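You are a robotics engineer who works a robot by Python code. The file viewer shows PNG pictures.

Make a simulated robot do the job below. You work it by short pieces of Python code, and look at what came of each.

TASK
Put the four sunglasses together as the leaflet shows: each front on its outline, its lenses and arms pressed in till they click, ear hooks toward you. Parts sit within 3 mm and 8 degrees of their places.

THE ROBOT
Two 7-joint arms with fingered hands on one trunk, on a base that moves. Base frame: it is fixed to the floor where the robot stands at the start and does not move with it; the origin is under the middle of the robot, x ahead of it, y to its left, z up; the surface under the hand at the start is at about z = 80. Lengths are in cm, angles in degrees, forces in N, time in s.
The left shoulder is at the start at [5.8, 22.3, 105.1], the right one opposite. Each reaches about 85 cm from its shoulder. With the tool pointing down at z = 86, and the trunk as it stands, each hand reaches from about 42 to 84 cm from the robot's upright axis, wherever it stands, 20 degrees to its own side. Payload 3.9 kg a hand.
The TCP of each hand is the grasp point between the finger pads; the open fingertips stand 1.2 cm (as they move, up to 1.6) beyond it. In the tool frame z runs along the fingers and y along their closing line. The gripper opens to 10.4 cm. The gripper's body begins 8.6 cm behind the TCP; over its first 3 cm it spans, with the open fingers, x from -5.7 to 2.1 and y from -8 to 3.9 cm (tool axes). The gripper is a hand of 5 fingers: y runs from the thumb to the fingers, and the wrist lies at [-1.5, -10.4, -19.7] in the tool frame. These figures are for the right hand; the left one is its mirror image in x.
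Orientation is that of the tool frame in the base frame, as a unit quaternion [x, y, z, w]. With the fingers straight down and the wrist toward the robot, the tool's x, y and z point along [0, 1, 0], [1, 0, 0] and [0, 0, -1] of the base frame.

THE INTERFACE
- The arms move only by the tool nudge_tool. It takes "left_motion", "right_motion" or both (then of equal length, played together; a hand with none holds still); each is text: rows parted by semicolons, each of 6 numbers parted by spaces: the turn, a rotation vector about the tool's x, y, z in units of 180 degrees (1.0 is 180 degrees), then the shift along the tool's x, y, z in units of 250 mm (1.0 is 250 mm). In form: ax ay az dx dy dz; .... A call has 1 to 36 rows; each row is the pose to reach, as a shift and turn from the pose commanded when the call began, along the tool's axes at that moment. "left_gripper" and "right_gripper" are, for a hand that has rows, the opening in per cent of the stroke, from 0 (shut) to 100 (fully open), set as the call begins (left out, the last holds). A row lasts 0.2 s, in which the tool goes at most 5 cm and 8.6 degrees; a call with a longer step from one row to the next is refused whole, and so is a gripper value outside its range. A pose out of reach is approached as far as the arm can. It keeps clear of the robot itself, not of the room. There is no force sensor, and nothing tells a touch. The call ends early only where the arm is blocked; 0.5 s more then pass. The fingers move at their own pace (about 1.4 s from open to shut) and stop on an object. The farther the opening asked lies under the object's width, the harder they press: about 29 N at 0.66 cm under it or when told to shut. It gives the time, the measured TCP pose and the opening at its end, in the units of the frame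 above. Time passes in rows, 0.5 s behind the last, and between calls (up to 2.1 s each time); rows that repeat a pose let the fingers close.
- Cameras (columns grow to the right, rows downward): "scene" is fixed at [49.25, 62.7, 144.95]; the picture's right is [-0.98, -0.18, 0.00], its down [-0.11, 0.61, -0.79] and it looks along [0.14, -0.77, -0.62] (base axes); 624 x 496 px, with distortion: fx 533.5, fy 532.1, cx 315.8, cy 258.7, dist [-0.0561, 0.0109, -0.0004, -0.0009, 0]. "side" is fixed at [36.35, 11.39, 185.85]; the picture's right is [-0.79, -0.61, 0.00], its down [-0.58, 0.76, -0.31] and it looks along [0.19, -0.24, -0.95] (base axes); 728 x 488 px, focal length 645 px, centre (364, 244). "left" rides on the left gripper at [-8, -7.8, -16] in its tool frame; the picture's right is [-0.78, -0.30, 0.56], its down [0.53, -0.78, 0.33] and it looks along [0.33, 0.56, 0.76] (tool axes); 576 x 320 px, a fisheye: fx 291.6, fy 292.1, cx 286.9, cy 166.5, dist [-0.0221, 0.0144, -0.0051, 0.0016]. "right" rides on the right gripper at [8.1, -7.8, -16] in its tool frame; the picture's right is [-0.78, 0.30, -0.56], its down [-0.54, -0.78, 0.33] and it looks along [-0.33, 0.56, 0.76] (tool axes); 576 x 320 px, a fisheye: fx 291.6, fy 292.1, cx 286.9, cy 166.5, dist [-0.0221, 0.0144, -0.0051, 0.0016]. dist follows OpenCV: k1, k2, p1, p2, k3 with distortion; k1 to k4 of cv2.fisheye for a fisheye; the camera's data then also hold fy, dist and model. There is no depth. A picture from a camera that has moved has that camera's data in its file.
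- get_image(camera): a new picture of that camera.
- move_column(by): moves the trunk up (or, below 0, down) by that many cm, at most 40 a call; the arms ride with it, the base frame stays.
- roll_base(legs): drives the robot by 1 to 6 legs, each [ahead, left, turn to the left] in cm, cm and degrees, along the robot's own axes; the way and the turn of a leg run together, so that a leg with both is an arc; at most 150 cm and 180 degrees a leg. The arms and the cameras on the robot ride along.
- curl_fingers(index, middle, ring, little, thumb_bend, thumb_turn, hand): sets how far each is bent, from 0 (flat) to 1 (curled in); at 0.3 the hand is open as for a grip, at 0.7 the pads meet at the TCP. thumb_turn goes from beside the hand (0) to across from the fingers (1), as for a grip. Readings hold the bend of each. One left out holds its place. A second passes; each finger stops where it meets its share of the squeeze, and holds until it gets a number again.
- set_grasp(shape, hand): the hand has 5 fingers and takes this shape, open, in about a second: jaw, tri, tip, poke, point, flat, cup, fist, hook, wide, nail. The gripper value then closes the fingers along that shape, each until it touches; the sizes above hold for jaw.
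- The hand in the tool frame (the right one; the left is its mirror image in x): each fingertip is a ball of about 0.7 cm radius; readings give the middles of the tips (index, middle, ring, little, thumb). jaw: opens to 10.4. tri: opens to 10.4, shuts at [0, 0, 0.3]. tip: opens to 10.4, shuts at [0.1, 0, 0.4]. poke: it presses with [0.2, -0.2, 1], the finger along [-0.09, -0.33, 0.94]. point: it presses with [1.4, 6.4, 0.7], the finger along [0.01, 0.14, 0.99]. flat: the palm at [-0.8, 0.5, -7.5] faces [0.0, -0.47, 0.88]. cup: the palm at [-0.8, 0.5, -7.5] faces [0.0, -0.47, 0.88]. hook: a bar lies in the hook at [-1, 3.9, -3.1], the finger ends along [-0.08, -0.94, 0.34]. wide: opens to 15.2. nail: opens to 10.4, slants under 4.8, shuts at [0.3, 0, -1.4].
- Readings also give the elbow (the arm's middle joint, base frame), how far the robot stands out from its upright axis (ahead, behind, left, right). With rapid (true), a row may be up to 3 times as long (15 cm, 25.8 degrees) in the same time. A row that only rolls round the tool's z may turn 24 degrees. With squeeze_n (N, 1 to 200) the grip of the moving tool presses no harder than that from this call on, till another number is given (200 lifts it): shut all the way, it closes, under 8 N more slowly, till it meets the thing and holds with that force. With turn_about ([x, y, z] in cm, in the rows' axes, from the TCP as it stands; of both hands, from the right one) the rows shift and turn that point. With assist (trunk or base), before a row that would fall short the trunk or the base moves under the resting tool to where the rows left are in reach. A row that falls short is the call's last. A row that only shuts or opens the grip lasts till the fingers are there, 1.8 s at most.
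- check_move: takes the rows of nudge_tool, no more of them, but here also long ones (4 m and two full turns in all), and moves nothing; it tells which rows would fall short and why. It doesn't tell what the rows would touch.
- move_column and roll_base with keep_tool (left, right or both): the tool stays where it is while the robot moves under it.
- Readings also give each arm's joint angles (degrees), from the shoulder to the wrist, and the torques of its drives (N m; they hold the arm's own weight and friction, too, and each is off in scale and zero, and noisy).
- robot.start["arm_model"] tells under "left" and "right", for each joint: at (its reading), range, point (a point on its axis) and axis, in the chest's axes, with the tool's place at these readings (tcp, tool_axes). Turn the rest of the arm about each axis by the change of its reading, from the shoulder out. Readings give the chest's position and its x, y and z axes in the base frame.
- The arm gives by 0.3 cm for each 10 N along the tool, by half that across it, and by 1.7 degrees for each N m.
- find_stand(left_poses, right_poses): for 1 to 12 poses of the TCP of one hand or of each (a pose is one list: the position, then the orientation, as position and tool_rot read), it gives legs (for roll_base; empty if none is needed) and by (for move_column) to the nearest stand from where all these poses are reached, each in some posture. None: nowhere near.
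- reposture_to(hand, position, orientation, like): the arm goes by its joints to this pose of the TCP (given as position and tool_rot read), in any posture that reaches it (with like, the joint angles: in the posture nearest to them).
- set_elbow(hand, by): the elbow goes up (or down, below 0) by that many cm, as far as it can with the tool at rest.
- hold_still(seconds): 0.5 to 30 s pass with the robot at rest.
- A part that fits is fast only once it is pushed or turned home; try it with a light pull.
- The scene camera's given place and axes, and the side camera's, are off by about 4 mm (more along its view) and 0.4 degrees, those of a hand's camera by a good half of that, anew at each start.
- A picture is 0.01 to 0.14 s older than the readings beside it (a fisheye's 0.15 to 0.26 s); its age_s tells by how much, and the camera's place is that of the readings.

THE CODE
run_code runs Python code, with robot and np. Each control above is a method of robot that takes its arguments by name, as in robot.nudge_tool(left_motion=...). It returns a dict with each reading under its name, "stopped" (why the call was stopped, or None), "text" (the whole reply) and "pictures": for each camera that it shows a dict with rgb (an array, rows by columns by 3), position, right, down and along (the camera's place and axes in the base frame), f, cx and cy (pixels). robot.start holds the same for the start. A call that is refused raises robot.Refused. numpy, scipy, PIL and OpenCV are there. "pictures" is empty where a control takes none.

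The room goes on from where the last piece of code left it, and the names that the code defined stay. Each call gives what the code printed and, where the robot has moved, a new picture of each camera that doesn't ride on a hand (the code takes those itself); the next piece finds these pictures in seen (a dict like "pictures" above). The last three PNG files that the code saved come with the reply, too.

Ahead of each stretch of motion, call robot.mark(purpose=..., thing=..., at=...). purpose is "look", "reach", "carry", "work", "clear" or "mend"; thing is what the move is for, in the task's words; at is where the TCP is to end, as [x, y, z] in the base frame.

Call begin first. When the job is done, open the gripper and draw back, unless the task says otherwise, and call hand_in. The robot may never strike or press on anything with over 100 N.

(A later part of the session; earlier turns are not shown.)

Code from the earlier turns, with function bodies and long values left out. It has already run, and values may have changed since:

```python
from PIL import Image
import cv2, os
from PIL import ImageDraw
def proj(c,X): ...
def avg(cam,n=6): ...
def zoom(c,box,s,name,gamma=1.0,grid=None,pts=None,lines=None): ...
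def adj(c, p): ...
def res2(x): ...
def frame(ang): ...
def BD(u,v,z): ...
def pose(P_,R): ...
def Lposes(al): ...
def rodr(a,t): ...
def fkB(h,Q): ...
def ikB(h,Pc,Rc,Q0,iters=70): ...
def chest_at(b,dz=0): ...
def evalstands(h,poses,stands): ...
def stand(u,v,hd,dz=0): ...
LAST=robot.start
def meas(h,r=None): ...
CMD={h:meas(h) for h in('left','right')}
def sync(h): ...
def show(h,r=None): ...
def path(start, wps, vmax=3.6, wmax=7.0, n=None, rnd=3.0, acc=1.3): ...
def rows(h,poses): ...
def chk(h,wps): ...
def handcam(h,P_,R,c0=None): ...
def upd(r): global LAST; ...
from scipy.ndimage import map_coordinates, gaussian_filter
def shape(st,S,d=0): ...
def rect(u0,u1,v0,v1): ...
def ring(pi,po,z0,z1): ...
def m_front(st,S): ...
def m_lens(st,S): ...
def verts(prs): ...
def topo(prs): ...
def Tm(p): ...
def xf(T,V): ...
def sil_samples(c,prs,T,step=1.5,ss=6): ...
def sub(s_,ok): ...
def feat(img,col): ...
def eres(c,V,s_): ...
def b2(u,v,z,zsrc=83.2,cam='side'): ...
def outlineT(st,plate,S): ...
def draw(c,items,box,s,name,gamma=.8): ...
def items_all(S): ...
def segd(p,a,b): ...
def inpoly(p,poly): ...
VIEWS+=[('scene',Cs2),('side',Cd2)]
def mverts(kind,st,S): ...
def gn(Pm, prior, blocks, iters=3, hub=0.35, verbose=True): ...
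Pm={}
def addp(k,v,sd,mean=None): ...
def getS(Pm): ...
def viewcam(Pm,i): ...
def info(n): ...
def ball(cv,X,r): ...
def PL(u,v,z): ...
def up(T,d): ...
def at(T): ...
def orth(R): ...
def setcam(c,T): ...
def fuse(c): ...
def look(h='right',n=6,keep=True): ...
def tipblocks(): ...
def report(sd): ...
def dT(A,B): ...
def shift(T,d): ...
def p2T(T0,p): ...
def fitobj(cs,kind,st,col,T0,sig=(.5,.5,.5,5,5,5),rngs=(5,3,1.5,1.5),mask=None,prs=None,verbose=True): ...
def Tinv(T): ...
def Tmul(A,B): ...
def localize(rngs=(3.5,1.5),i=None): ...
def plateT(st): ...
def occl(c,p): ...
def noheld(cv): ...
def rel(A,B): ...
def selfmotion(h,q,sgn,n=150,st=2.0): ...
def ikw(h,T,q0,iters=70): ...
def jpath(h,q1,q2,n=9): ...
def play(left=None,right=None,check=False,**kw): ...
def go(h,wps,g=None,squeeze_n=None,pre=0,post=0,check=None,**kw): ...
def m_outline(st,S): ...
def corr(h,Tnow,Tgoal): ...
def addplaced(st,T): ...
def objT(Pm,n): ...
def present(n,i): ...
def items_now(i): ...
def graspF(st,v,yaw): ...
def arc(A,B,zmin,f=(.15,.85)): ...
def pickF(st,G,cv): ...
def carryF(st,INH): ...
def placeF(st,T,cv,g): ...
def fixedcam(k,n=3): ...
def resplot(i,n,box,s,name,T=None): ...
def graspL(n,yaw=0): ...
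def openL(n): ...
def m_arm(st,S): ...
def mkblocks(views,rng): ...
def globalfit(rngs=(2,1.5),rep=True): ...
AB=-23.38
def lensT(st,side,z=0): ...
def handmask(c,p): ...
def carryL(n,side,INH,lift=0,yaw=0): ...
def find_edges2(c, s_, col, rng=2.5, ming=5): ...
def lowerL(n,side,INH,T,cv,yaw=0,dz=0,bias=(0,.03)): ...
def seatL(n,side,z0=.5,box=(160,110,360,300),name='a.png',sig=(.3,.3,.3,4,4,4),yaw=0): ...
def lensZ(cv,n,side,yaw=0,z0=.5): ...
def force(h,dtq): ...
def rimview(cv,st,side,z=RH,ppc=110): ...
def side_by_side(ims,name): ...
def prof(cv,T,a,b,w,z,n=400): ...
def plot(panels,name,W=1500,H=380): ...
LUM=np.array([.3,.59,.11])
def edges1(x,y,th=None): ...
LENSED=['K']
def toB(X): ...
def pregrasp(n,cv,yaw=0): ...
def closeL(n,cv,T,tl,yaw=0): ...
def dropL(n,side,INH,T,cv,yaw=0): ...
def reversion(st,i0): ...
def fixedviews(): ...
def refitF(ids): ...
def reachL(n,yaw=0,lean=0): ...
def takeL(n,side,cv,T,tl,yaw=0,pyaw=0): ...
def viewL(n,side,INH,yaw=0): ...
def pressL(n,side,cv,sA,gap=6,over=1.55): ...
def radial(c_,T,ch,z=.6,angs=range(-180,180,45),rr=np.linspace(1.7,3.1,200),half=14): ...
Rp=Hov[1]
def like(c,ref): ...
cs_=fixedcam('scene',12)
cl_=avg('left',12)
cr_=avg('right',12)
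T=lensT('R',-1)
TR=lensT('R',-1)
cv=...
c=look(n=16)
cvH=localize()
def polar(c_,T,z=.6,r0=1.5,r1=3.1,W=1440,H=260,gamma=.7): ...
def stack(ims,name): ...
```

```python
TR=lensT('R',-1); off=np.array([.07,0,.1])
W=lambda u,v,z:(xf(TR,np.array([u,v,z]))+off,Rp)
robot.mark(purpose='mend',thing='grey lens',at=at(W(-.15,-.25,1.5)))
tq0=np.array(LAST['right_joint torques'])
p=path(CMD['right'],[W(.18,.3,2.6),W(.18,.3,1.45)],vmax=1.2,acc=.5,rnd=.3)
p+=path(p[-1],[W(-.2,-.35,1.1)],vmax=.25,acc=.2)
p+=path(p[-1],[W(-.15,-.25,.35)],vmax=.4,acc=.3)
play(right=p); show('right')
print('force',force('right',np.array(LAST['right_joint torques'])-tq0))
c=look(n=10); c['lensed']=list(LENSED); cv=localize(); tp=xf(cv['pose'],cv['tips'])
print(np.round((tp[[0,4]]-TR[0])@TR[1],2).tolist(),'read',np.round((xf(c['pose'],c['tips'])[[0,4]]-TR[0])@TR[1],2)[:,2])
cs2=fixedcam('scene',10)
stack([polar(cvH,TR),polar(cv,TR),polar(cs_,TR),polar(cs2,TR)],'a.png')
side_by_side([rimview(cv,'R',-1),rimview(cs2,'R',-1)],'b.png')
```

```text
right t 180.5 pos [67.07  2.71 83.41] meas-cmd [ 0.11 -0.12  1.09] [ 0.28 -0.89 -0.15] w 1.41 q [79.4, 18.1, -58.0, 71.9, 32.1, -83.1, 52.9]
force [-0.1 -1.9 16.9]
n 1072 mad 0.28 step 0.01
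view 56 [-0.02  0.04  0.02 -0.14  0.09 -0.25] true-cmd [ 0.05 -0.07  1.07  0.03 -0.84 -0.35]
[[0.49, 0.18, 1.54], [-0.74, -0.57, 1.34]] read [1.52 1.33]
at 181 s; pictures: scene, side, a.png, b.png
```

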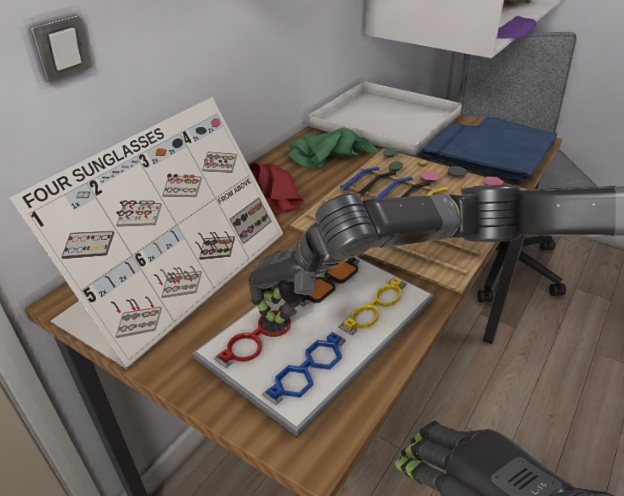

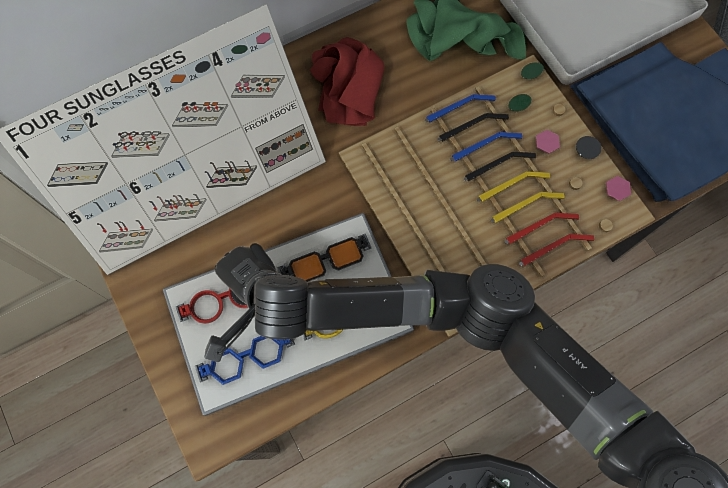

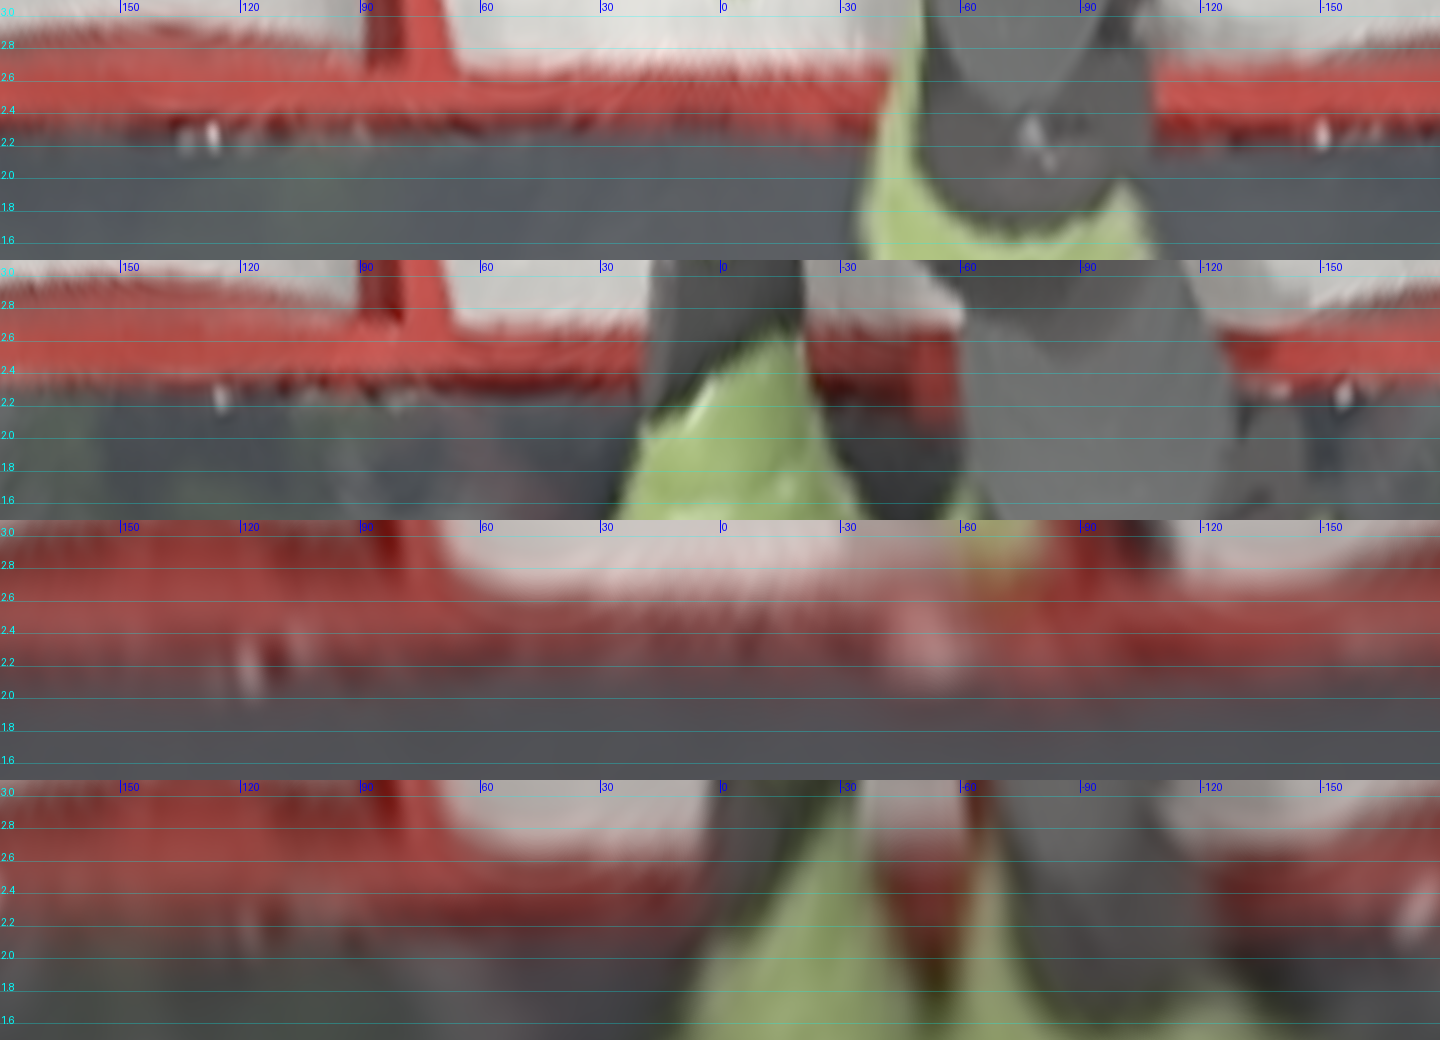

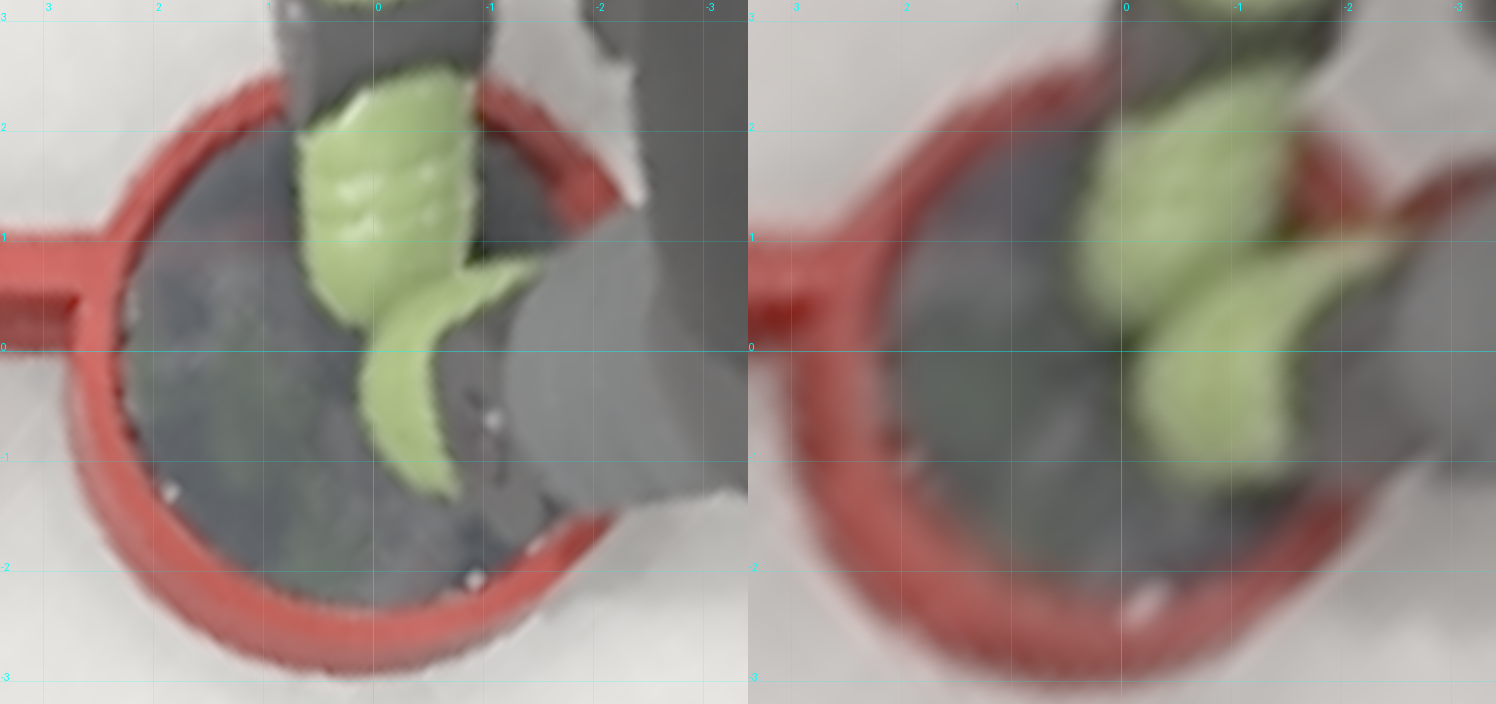

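```python
print('free tips',cvH['tips'][[0,4]].tolist(),'now',cv['tips'].tolist(), LAST['right_bend'])
cl1=avg('left',10); cv56=cv
def tipsz(T=None,n=8):
    T=T or TR
    c=look(n=n); c['lensed']=list(LENSED); cv=localize(); tp=xf(cv['pose'],cv['tips'])
    print('tips',np.round((tp-T[0])@T[1],2).tolist(),'read',np.round((xf(c['pose'],c['tips'])[[0,4]]-T[0])@T[1],2)[:,2]); return cv
p=path(CMD['right'],[W(-.05,-.1,-.65)],vmax=.3,acc=.3)
play(right=p); show('right'); print('force',force('right',np.array(LAST['right_joint torques'])-tq0))
cv=tipsz(); cs3=fixedcam('scene',10); cl2=avg('left',10)
stack([polar(cv56,TR),polar(cv,TR),polar(cs2,TR),polar(cs3,TR)],'a.png')
p=proj(cl2,TR[0])
side_by_side([zoom(c_,(p[0]-30,p[1]-35,p[0]+30,p[1]+20),8,None,.7) for c_ in (cl_,cl1,cl2)],'b.png')
```

```text
free tips [[0.1, 1.51, 0.49], [-0.03, -1.42, 0.3]] now [[0.24, 0.61, 0.0], [-0.81, -0.26, -5.1], [-2.5, -0.56, -5.89], [-3.7, -0.82, -6.47], [-0.06, -0.8, 0.16]] [0.71, 0.95, 0.97, 0.98, 0.65, 1.0]
right t 181.7 pos [67.1   2.72 83.43] meas-cmd [-0.02 -0.19  2.11] [ 0.48 -1.31 -0.06] w 1.26 q [79.1, 18.0, -57.9, 71.6, 31.7, -82.5, 52.9]
force [-5.2 -4.6 31.8]
n 1062 mad 0.291 step 0.009
view 57 [-0.   -0.01  0.01 -0.17  0.07 -0.3 ] true-cmd [-0.09 -0.14  2.1   0.22 -1.3  -0.34]
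tips [[0.52, 0.13, 1.4], [-0.09, -1.26, 6.36], [-0.02, -2.96, 7.18], [0.3, -4.01, 7.81], [-0.84, -0.5, 1.46]] read [1.39 1.44]
at 182 s; pictures: scene, side, a.png, b.png
```

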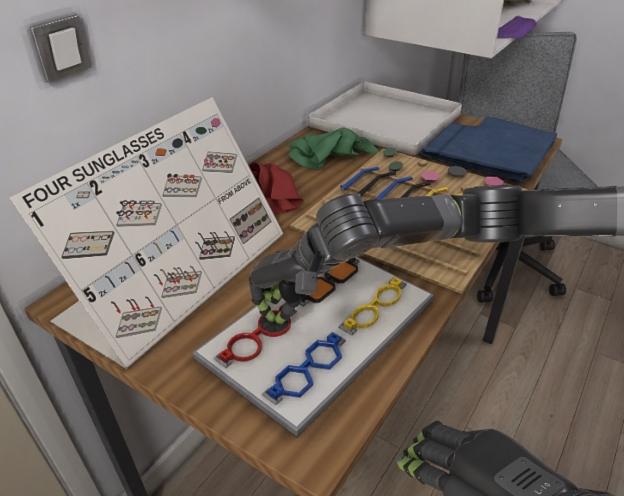

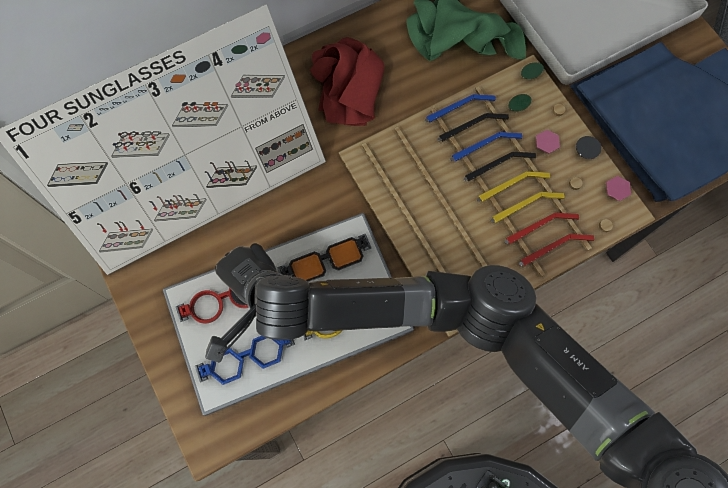

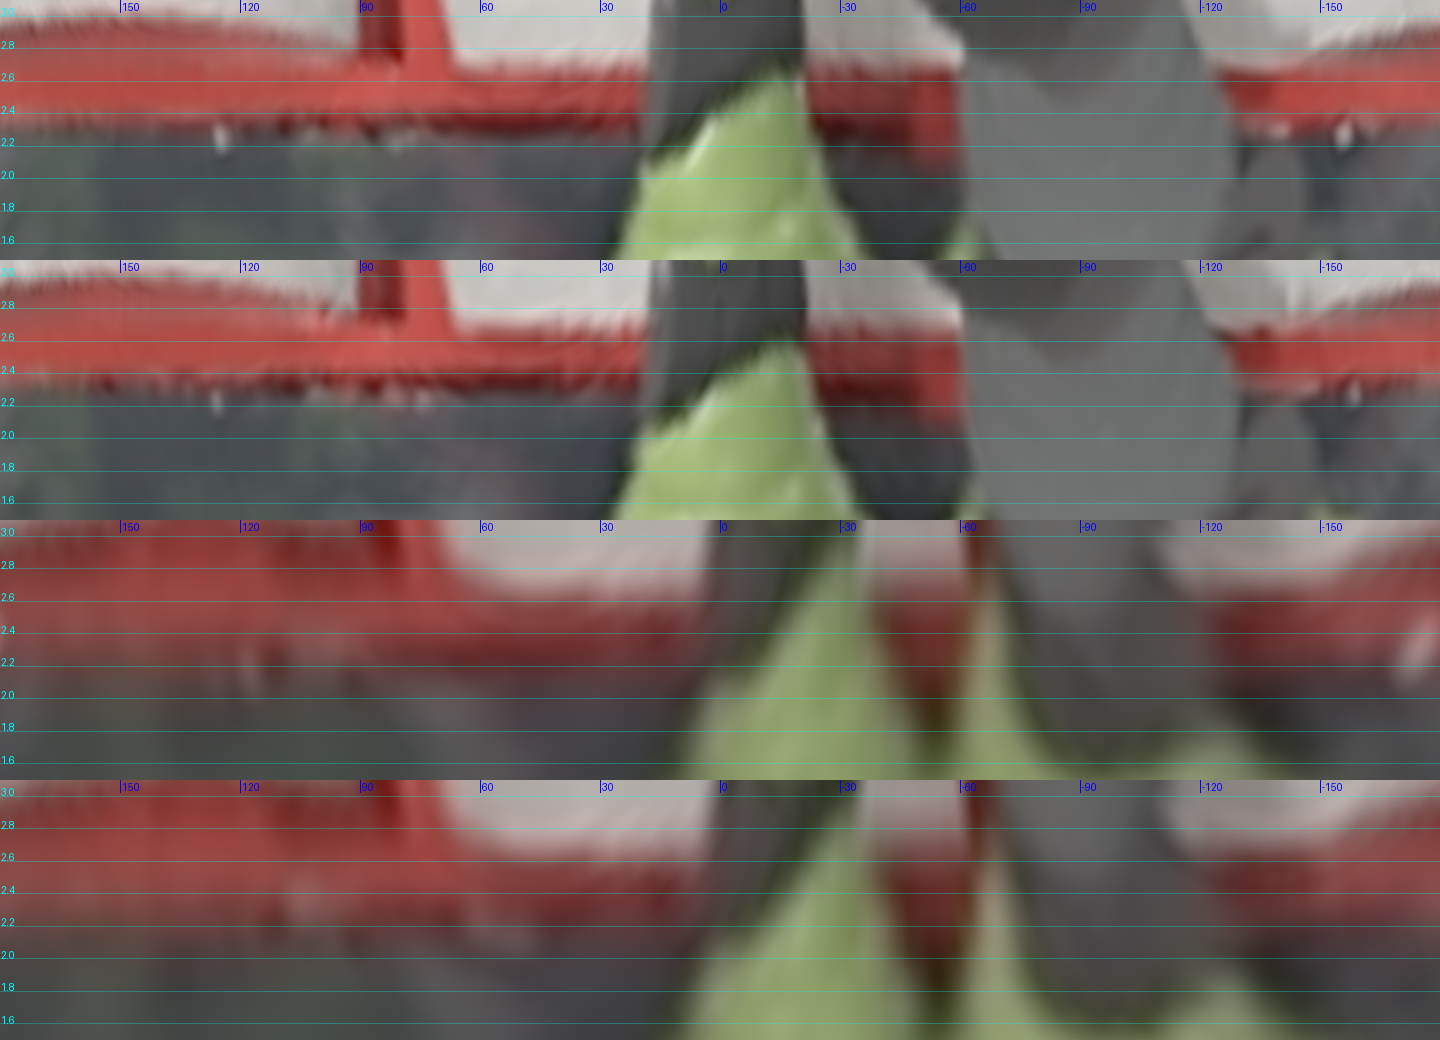

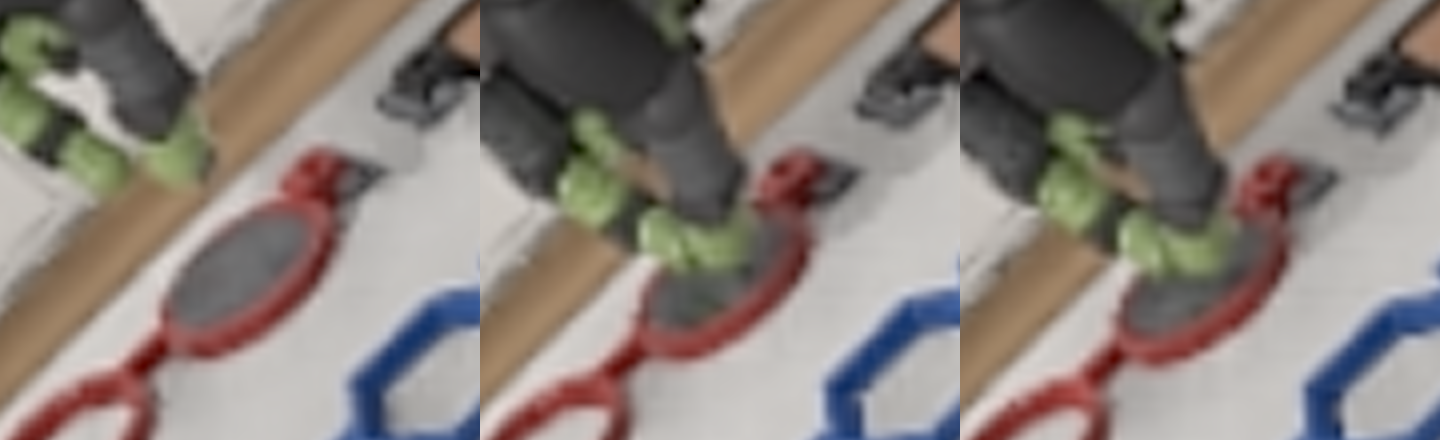

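```python
for i in range(22,41):
    n_,c_=VIEWS[i]
    if n_=='right':
        cv_=viewcam(Pm,i); tp=xf(cv_['pose'],cv_['tips']); TK=objT(Pm,'FK')
        print(i,np.round((tp[[0,4]]-TK[0])@TK[1],2).tolist(),'cmd z',round(c_['cmd'][0][2]-TK[0][2],2),'tcp z',round(cv_['pose'][0][2]-TK[0][2],2),c_['tips'][[0,4],2])
tp=xf(cv['pose'],cv['tips'])
p=proj(cv,TR[0]); a=zoom(cv,(p[0]-50,p[1]-55,p[0]+55,p[1]+45),9,'a.png',.6,pts=np.r_[ball(cv,tp[0],.7),ball(cv,tp[4],.7)])
p=proj(cs3,TR[0]); b=zoom(cs3,(p[0]-25,p[1]-30,p[0]+25,p[1]+18),18,'b.png',.6,pts=np.r_[ball(cs3,tp[0],.7),ball(cs3,tp[4],.7)])
```

```text
22 [[-7.58, 15.61, 2.41], [-13.38, 15.55, 2.41]] cmd z 2.87 tcp z 2.78 [0.43 0.31]
23 [[-6.55, 15.64, 4.81], [-14.03, 15.63, 4.91]] cmd z 5.16 tcp z 5.22 [0.42 0.3 ]
24 [[-0.48, -21.49, 2.94], [-6.09, -25.53, 2.98]] cmd z 3.15 tcp z 3.29 [0.42 0.23]
26 [[-8.22, -2.14, 2.45], [-12.57, -4.55, 2.51]] cmd z 2.89 tcp z 2.79 [0.4  0.22]
27 [[-7.26, -1.64, 4.57], [-13.46, -4.49, 4.61]] cmd z 5.12 tcp z 4.94 [0.44 0.26]
28 [[0.07, -45.56, 1.78], [-6.18, -46.34, 1.79]] cmd z 2.32 tcp z 2.13 [0.41 0.28]
29 [[0.31, -45.42, 0.14], [-5.94, -46.15, 0.19]] cmd z 0.55 tcp z 0.51 [0.41 0.28]
30 [[-0.91, -45.39, 3.04], [-5.4, -45.97, 3.14]] cmd z 3.45 tcp z 3.41 [0.39 0.24]
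31 [[2.3, -3.3, 2.54], [-2.22, -3.36, 2.66]] cmd z 2.98 tcp z 2.92 [0.39 0.24]
32 [[2.34, -3.37, 1.23], [-2.18, -3.35, 1.39]] cmd z 1.74 tcp z 1.62 [0.39 0.24]
33 [[3.38, -3.35, 1.16], [-3.08, -3.28, 1.34]] cmd z 1.74 tcp z 1.61 [0.44 0.28]
34 [[-1.15, -2.7, 1.38], [1.02, -3.9, 1.48]] cmd z 0.78 tcp z 1.15 [-0.24 -0.31]
35 [[1.23, -3.28, 1.14], [-0.6, -3.37, 1.22]] cmd z 0.78 tcp z 1.52 [0.39 0.3 ]
36 [[1.33, -3.22, 3.78], [-0.81, -3.28, 3.93]] cmd z 4.38 tcp z 4.22 [0.44 0.3 ]
37 [[1.17, -3.27, 3.87], [-0.87, -3.3, 4.05]] cmd z 4.38 tcp z 4.33 [0.46 0.29]
38 [[13.96, -49.29, 1.92], [8.0, -49.98, 1.9]] cmd z 2.37 tcp z 2.28 [0.4  0.34]
39 [[14.1, -49.07, 0.18], [8.14, -49.81, 0.17]] cmd z 0.4 tcp z 0.55 [0.4  0.34]
40 [[2.42, 3.29, 2.68], [-2.16, 3.22, 2.68]] cmd z 3.04 tcp z 3.07 [0.42 0.36]
at 182 s; pictures: a.png, b.png
```

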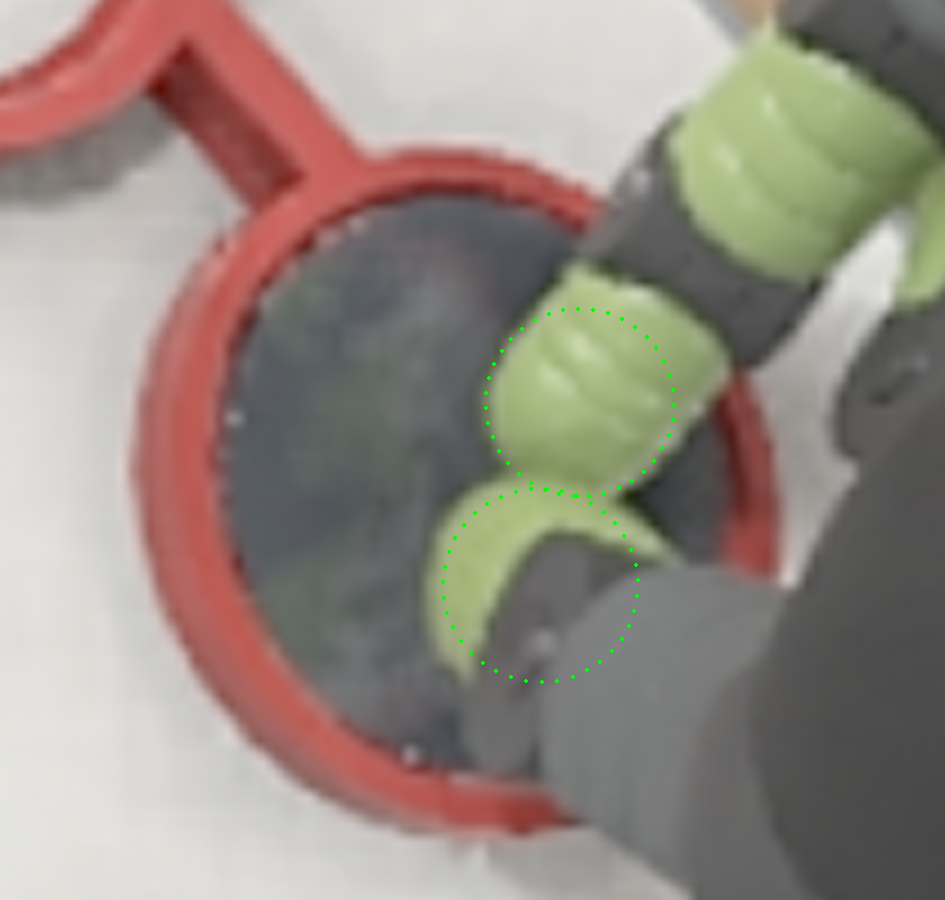

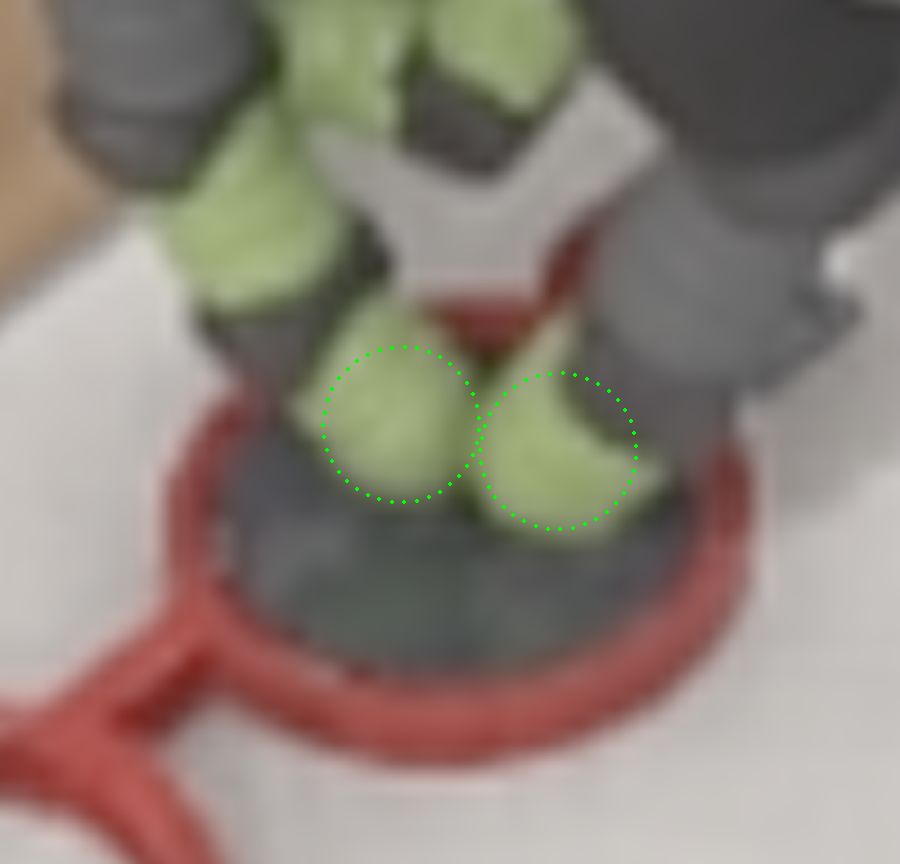

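```python
def edge_r(c_,T,z,r0,r1,angs,ch=LUM,sign=0):
    rr=np.linspace(r0,r1,120); out=[]
    img=np.asarray(c_['rgb'],np.float32)@ch
    for a in angs:
        t=np.radians(a); uv=proj(c_,xf(T,np.c_[rr*np.cos(t),rr*np.sin(t),np.full(len(rr),z)]))
        y=map_coordinates(img,[uv[:,1],uv[:,0]],order=3); a0,a1=y[:15].mean(),y[-15:].mean()
        out.append(r0+(r1-r0)*np.mean((y-a1)/(a0-a1)))
    return np.array(out)
c47=viewcam(Pm,47); c44=viewcam(Pm,44); c48=viewcam(Pm,48)
Tk=objT(Pm,'k1')
ims=[polar(c47,Tk,0,1.7,2.9,H=300),polar(c44,Tk,0,1.7,2.9,H=300)]
Th=Tmul(c48['pose'],VIEWS[48][1]['held'][0][1])
ims.append(polar(c48,Th,0,1.7,2.9,H=300))
stack(ims,'a.png')
p=proj(c47,Tk[0]); zoom(c47,(p[0]-48,p[1]-48,p[0]+48,p[1]+48),11,'b.png',.7)
p=proj(c48,Th[0]); zoom(c48,(p[0]-48,p[1]-48,p[0]+48,p[1]+48),11,'c.png',.7)
print({n:rel(objT(Pm,n),(objT(Pm,n)[0],frame(AB)))[5] for n in ['o1','o2','g1','g2','p1','p2']})
```

```text
{'o1': np.float64(0.32), 'o2': np.float64(0.39), 'g1': np.float64(1.13), 'g2': np.float64(1.63), 'p1': np.float64(-0.04), 'p2': np.float64(0.04)}
at 182 s; pictures: a.png, b.png, c.png
```

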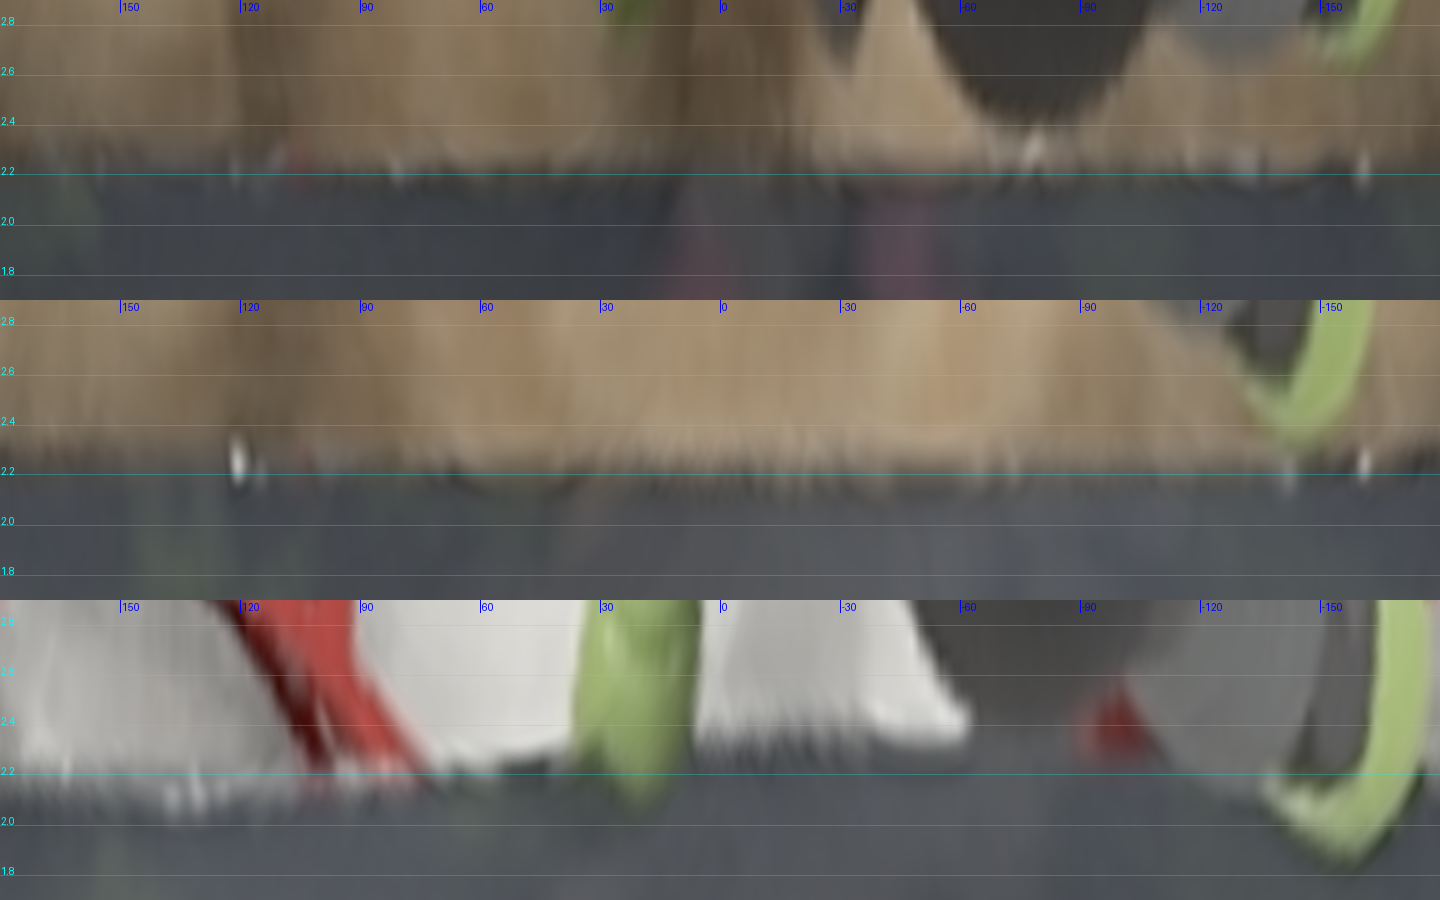

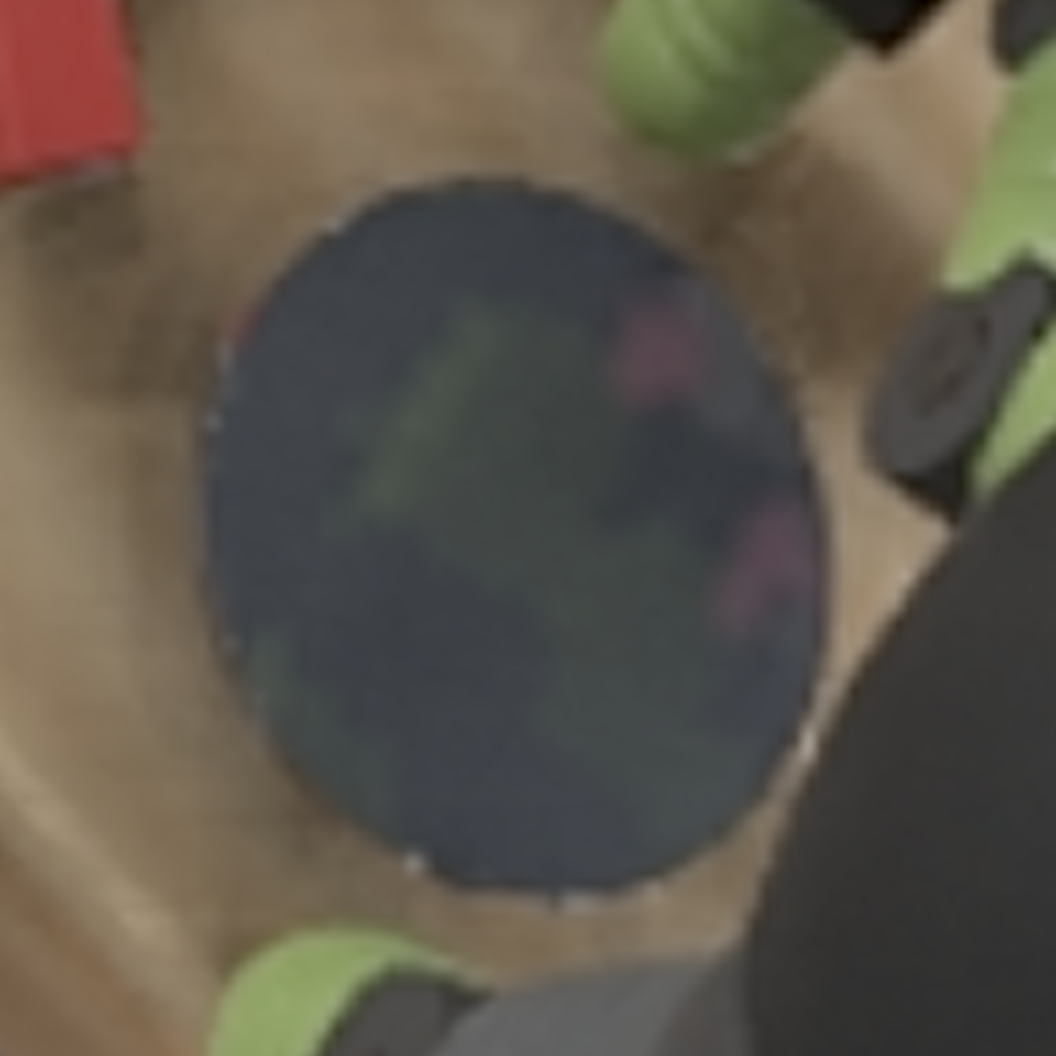

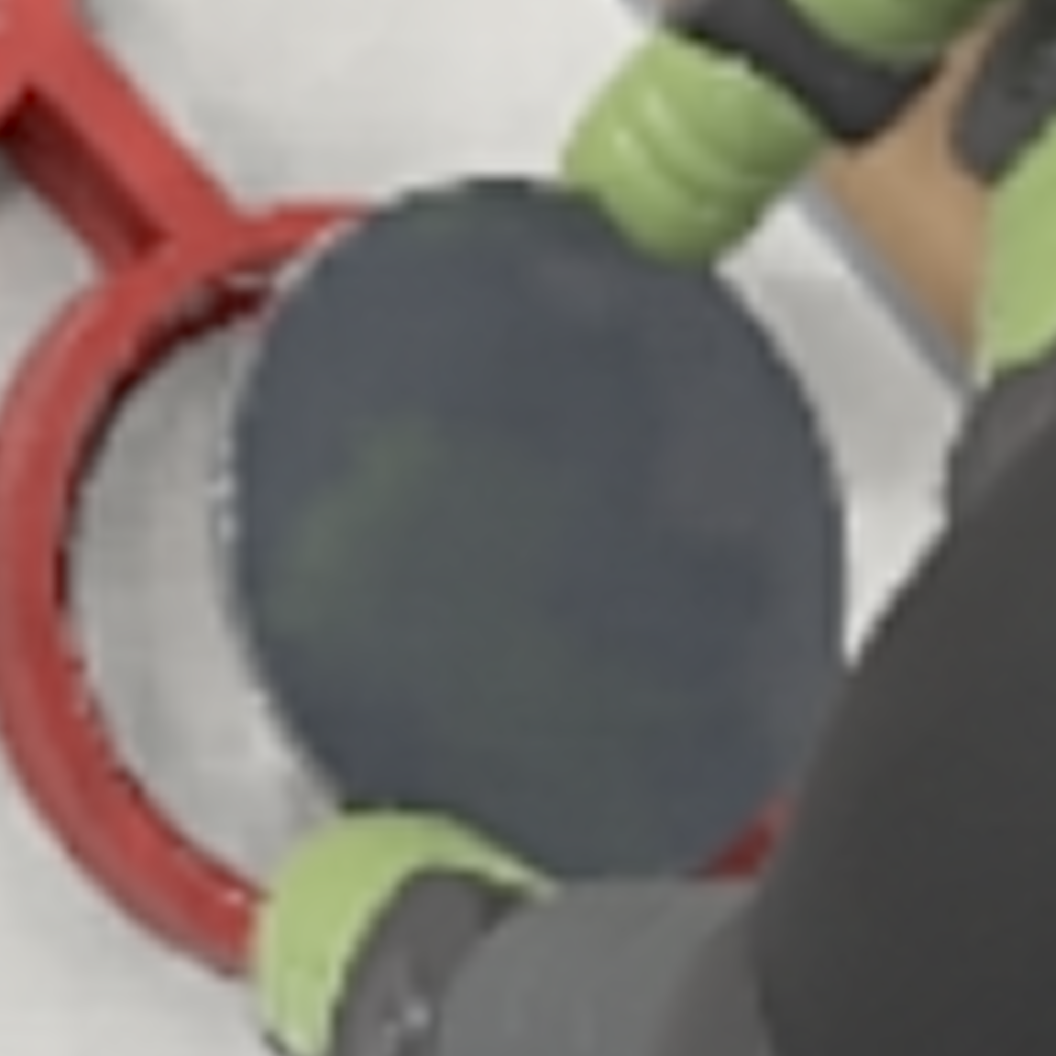

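```python
robot.mark(purpose='mend',thing='grey lens',at=at(W(.3,-1.6,5.2)))
go('right',[W(-.05,-.1,2.6),W(.3,-1.6,5.2)],vmax=1.5,acc=.6,rnd=.8)
c=look(n=16); c['lensed']=list(LENSED); cvI=localize(); cs4=fixedcam('scene',14); cl3=avg('left',14)
stack([polar(cvH,TR),polar(cvI,TR),polar(cs_,TR),polar(cs4,TR)],'a.png')
p=proj(cvI,TR[0]); zoom(cvI,(p[0]-42,p[1]-45,p[0]+42,p[1]+42),12,'b.png',.7)
p=proj(cl3,TR[0])
side_by_side([zoom(c_,(p[0]-22,p[1]-40,p[0]+42,p[1]+16),11,None,.7) for c_ in (cl_,cl3)],'c.png')
```

```text
right t 184.3 pos [66.84  1.39 87.26] meas-cmd [ 0.18 -0.05  0.09] [ 0.03 -0.05 -0.16] w 1.56 q [83.2, 19.8, -57.0, 73.6, 35.6, -87.4, 51.1]
n 1071 mad 0.233 step 0.003
view 58 [-0.06  0.02  0.04 -0.04  0.1  -0.14] true-cmd [ 0.05  0.02  0.08 -0.03 -0.01 -0.26]
at 184 s; pictures: scene, side, a.png, b.png, c.png
```

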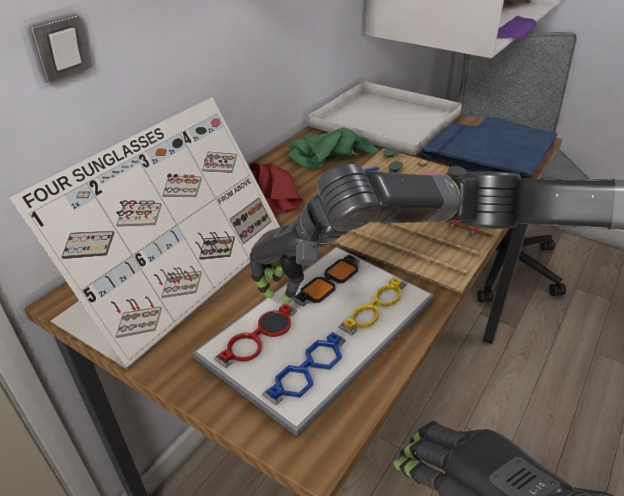

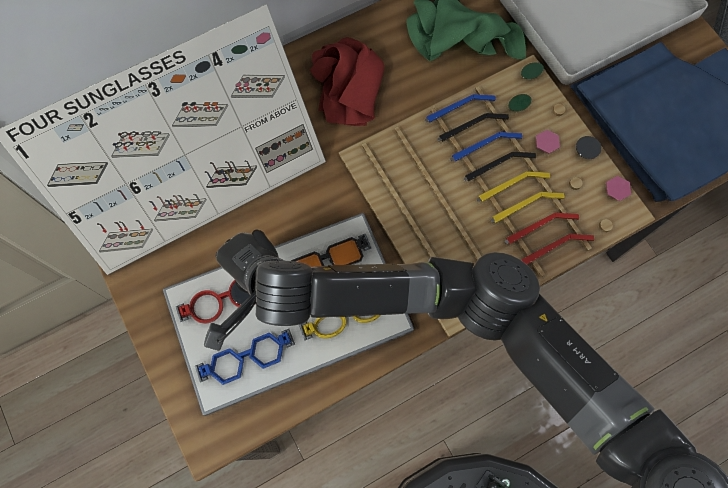

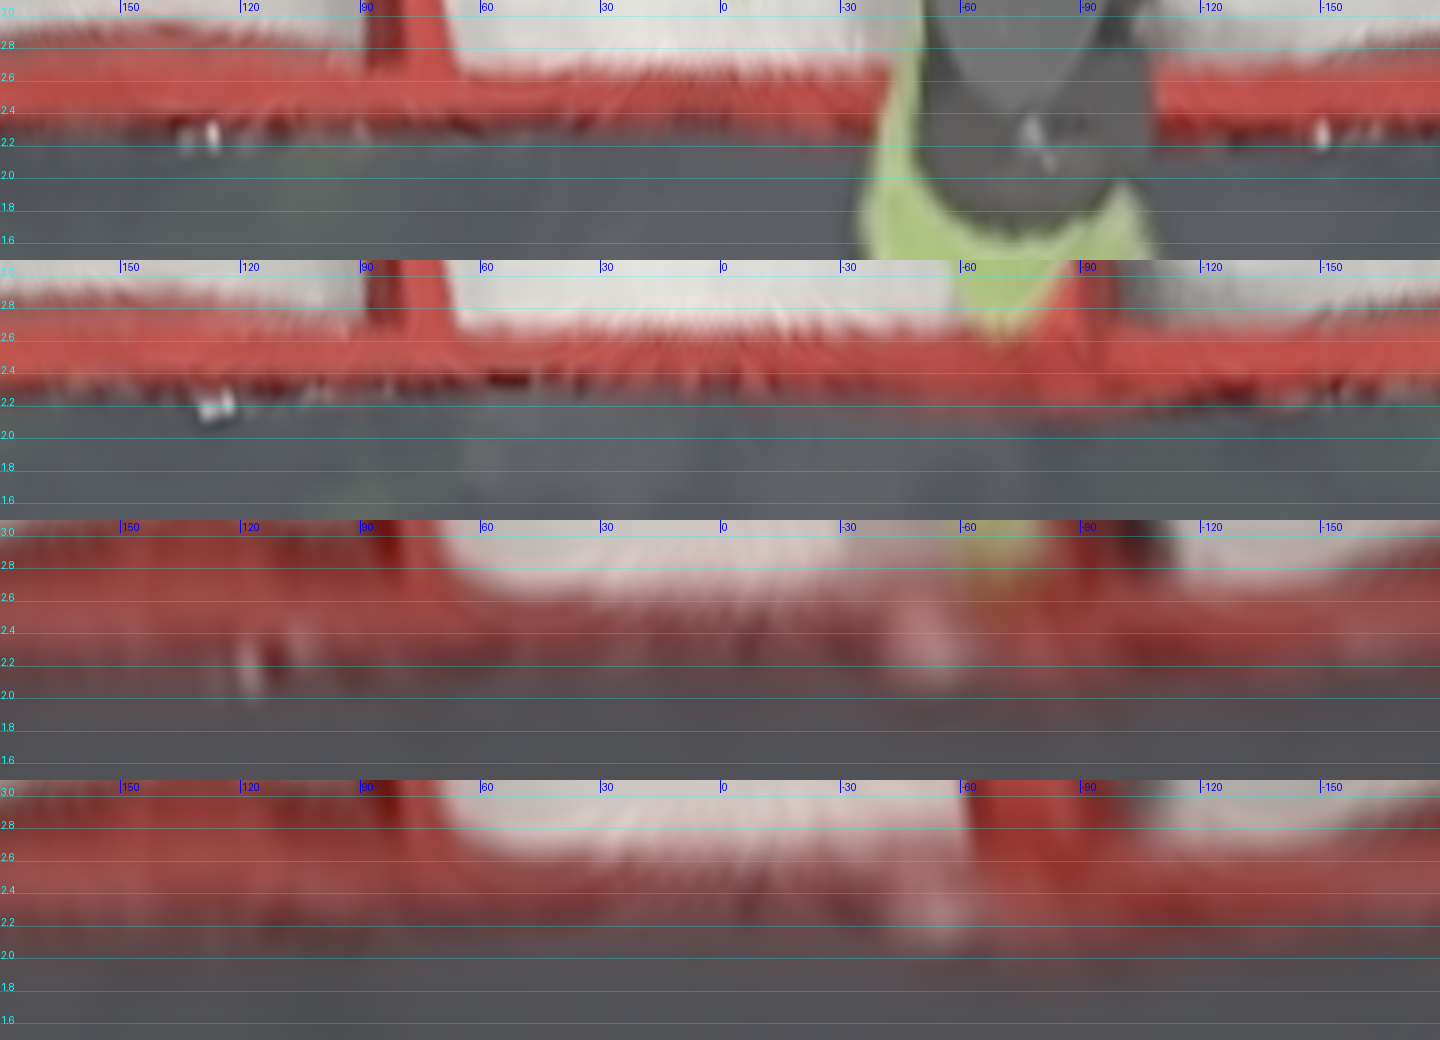

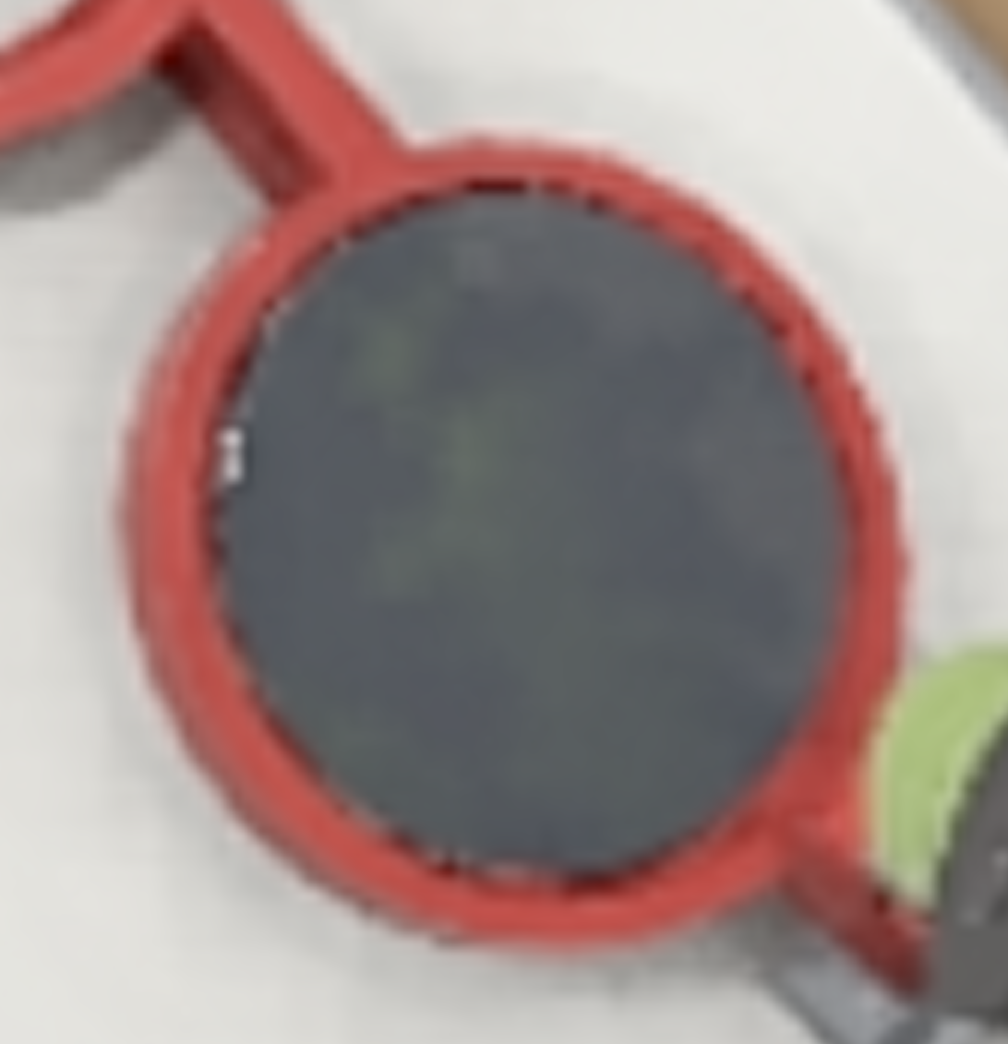

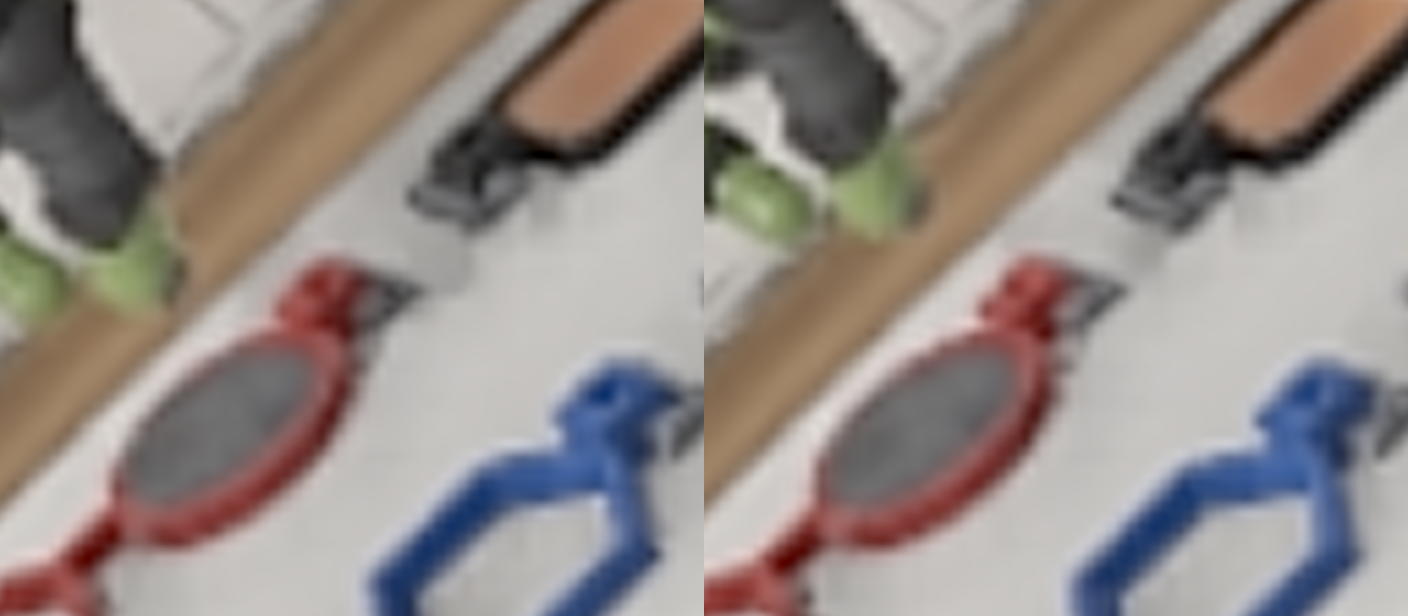

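```python
cv,T,tl=reachL('k2',20,0)
```

```text
right t 189.9 pos [ 35.91 -54.3   84.12] meas-cmd [-0.11 -0.09 -0.07] [0.03 0.15 0.22] w 5.41 q [58.9, 103.6, -64.6, 75.2, 123.4, -45.2, -34.9]
n 1751 mad 0.209 step 0.001
view 59 [ 0.01 -0.07 -0.01 -0.04 -0.21 -0.  ] true-cmd [-0.15 -0.11 -0.1  -0.02 -0.15  0.23]
fronts {'R': [0.02, 0.01, -0.24], 'K': [-0.06, -0.05, 0.07], 'B': [0.04, -0.06, 0.04], 'Y': [0.06, -0.04, 0.1]}
right t 191.4 pos [ 36.13 -54.24  82.12] meas-cmd [-0.04 -0.14 -0.07] [ 0.01 -0.   -0.12] w 5.41 q [58.5, 102.5, -67.2, 75.0, 124.5, -42.0, -35.6]
n 1615 mad 0.256 step 0.001
view 62 [ 0.08  0.14  0.02  0.04 -0.27  0.01] true-cmd [ 0.   -0.04 -0.11  0.04 -0.34 -0.1 ]
fit [ 0.01 -0.01 -0.   -0.01  0.01 -0.  ] sd [0.01 0.01 0.01 0.1  0.1  0.01] n 143 mad 0.2
tips from lens [[3.63, 0.17, -0.25], [-3.34, 0.07, -0.24]]
at 191 s; pictures: scene, side, a.png
```

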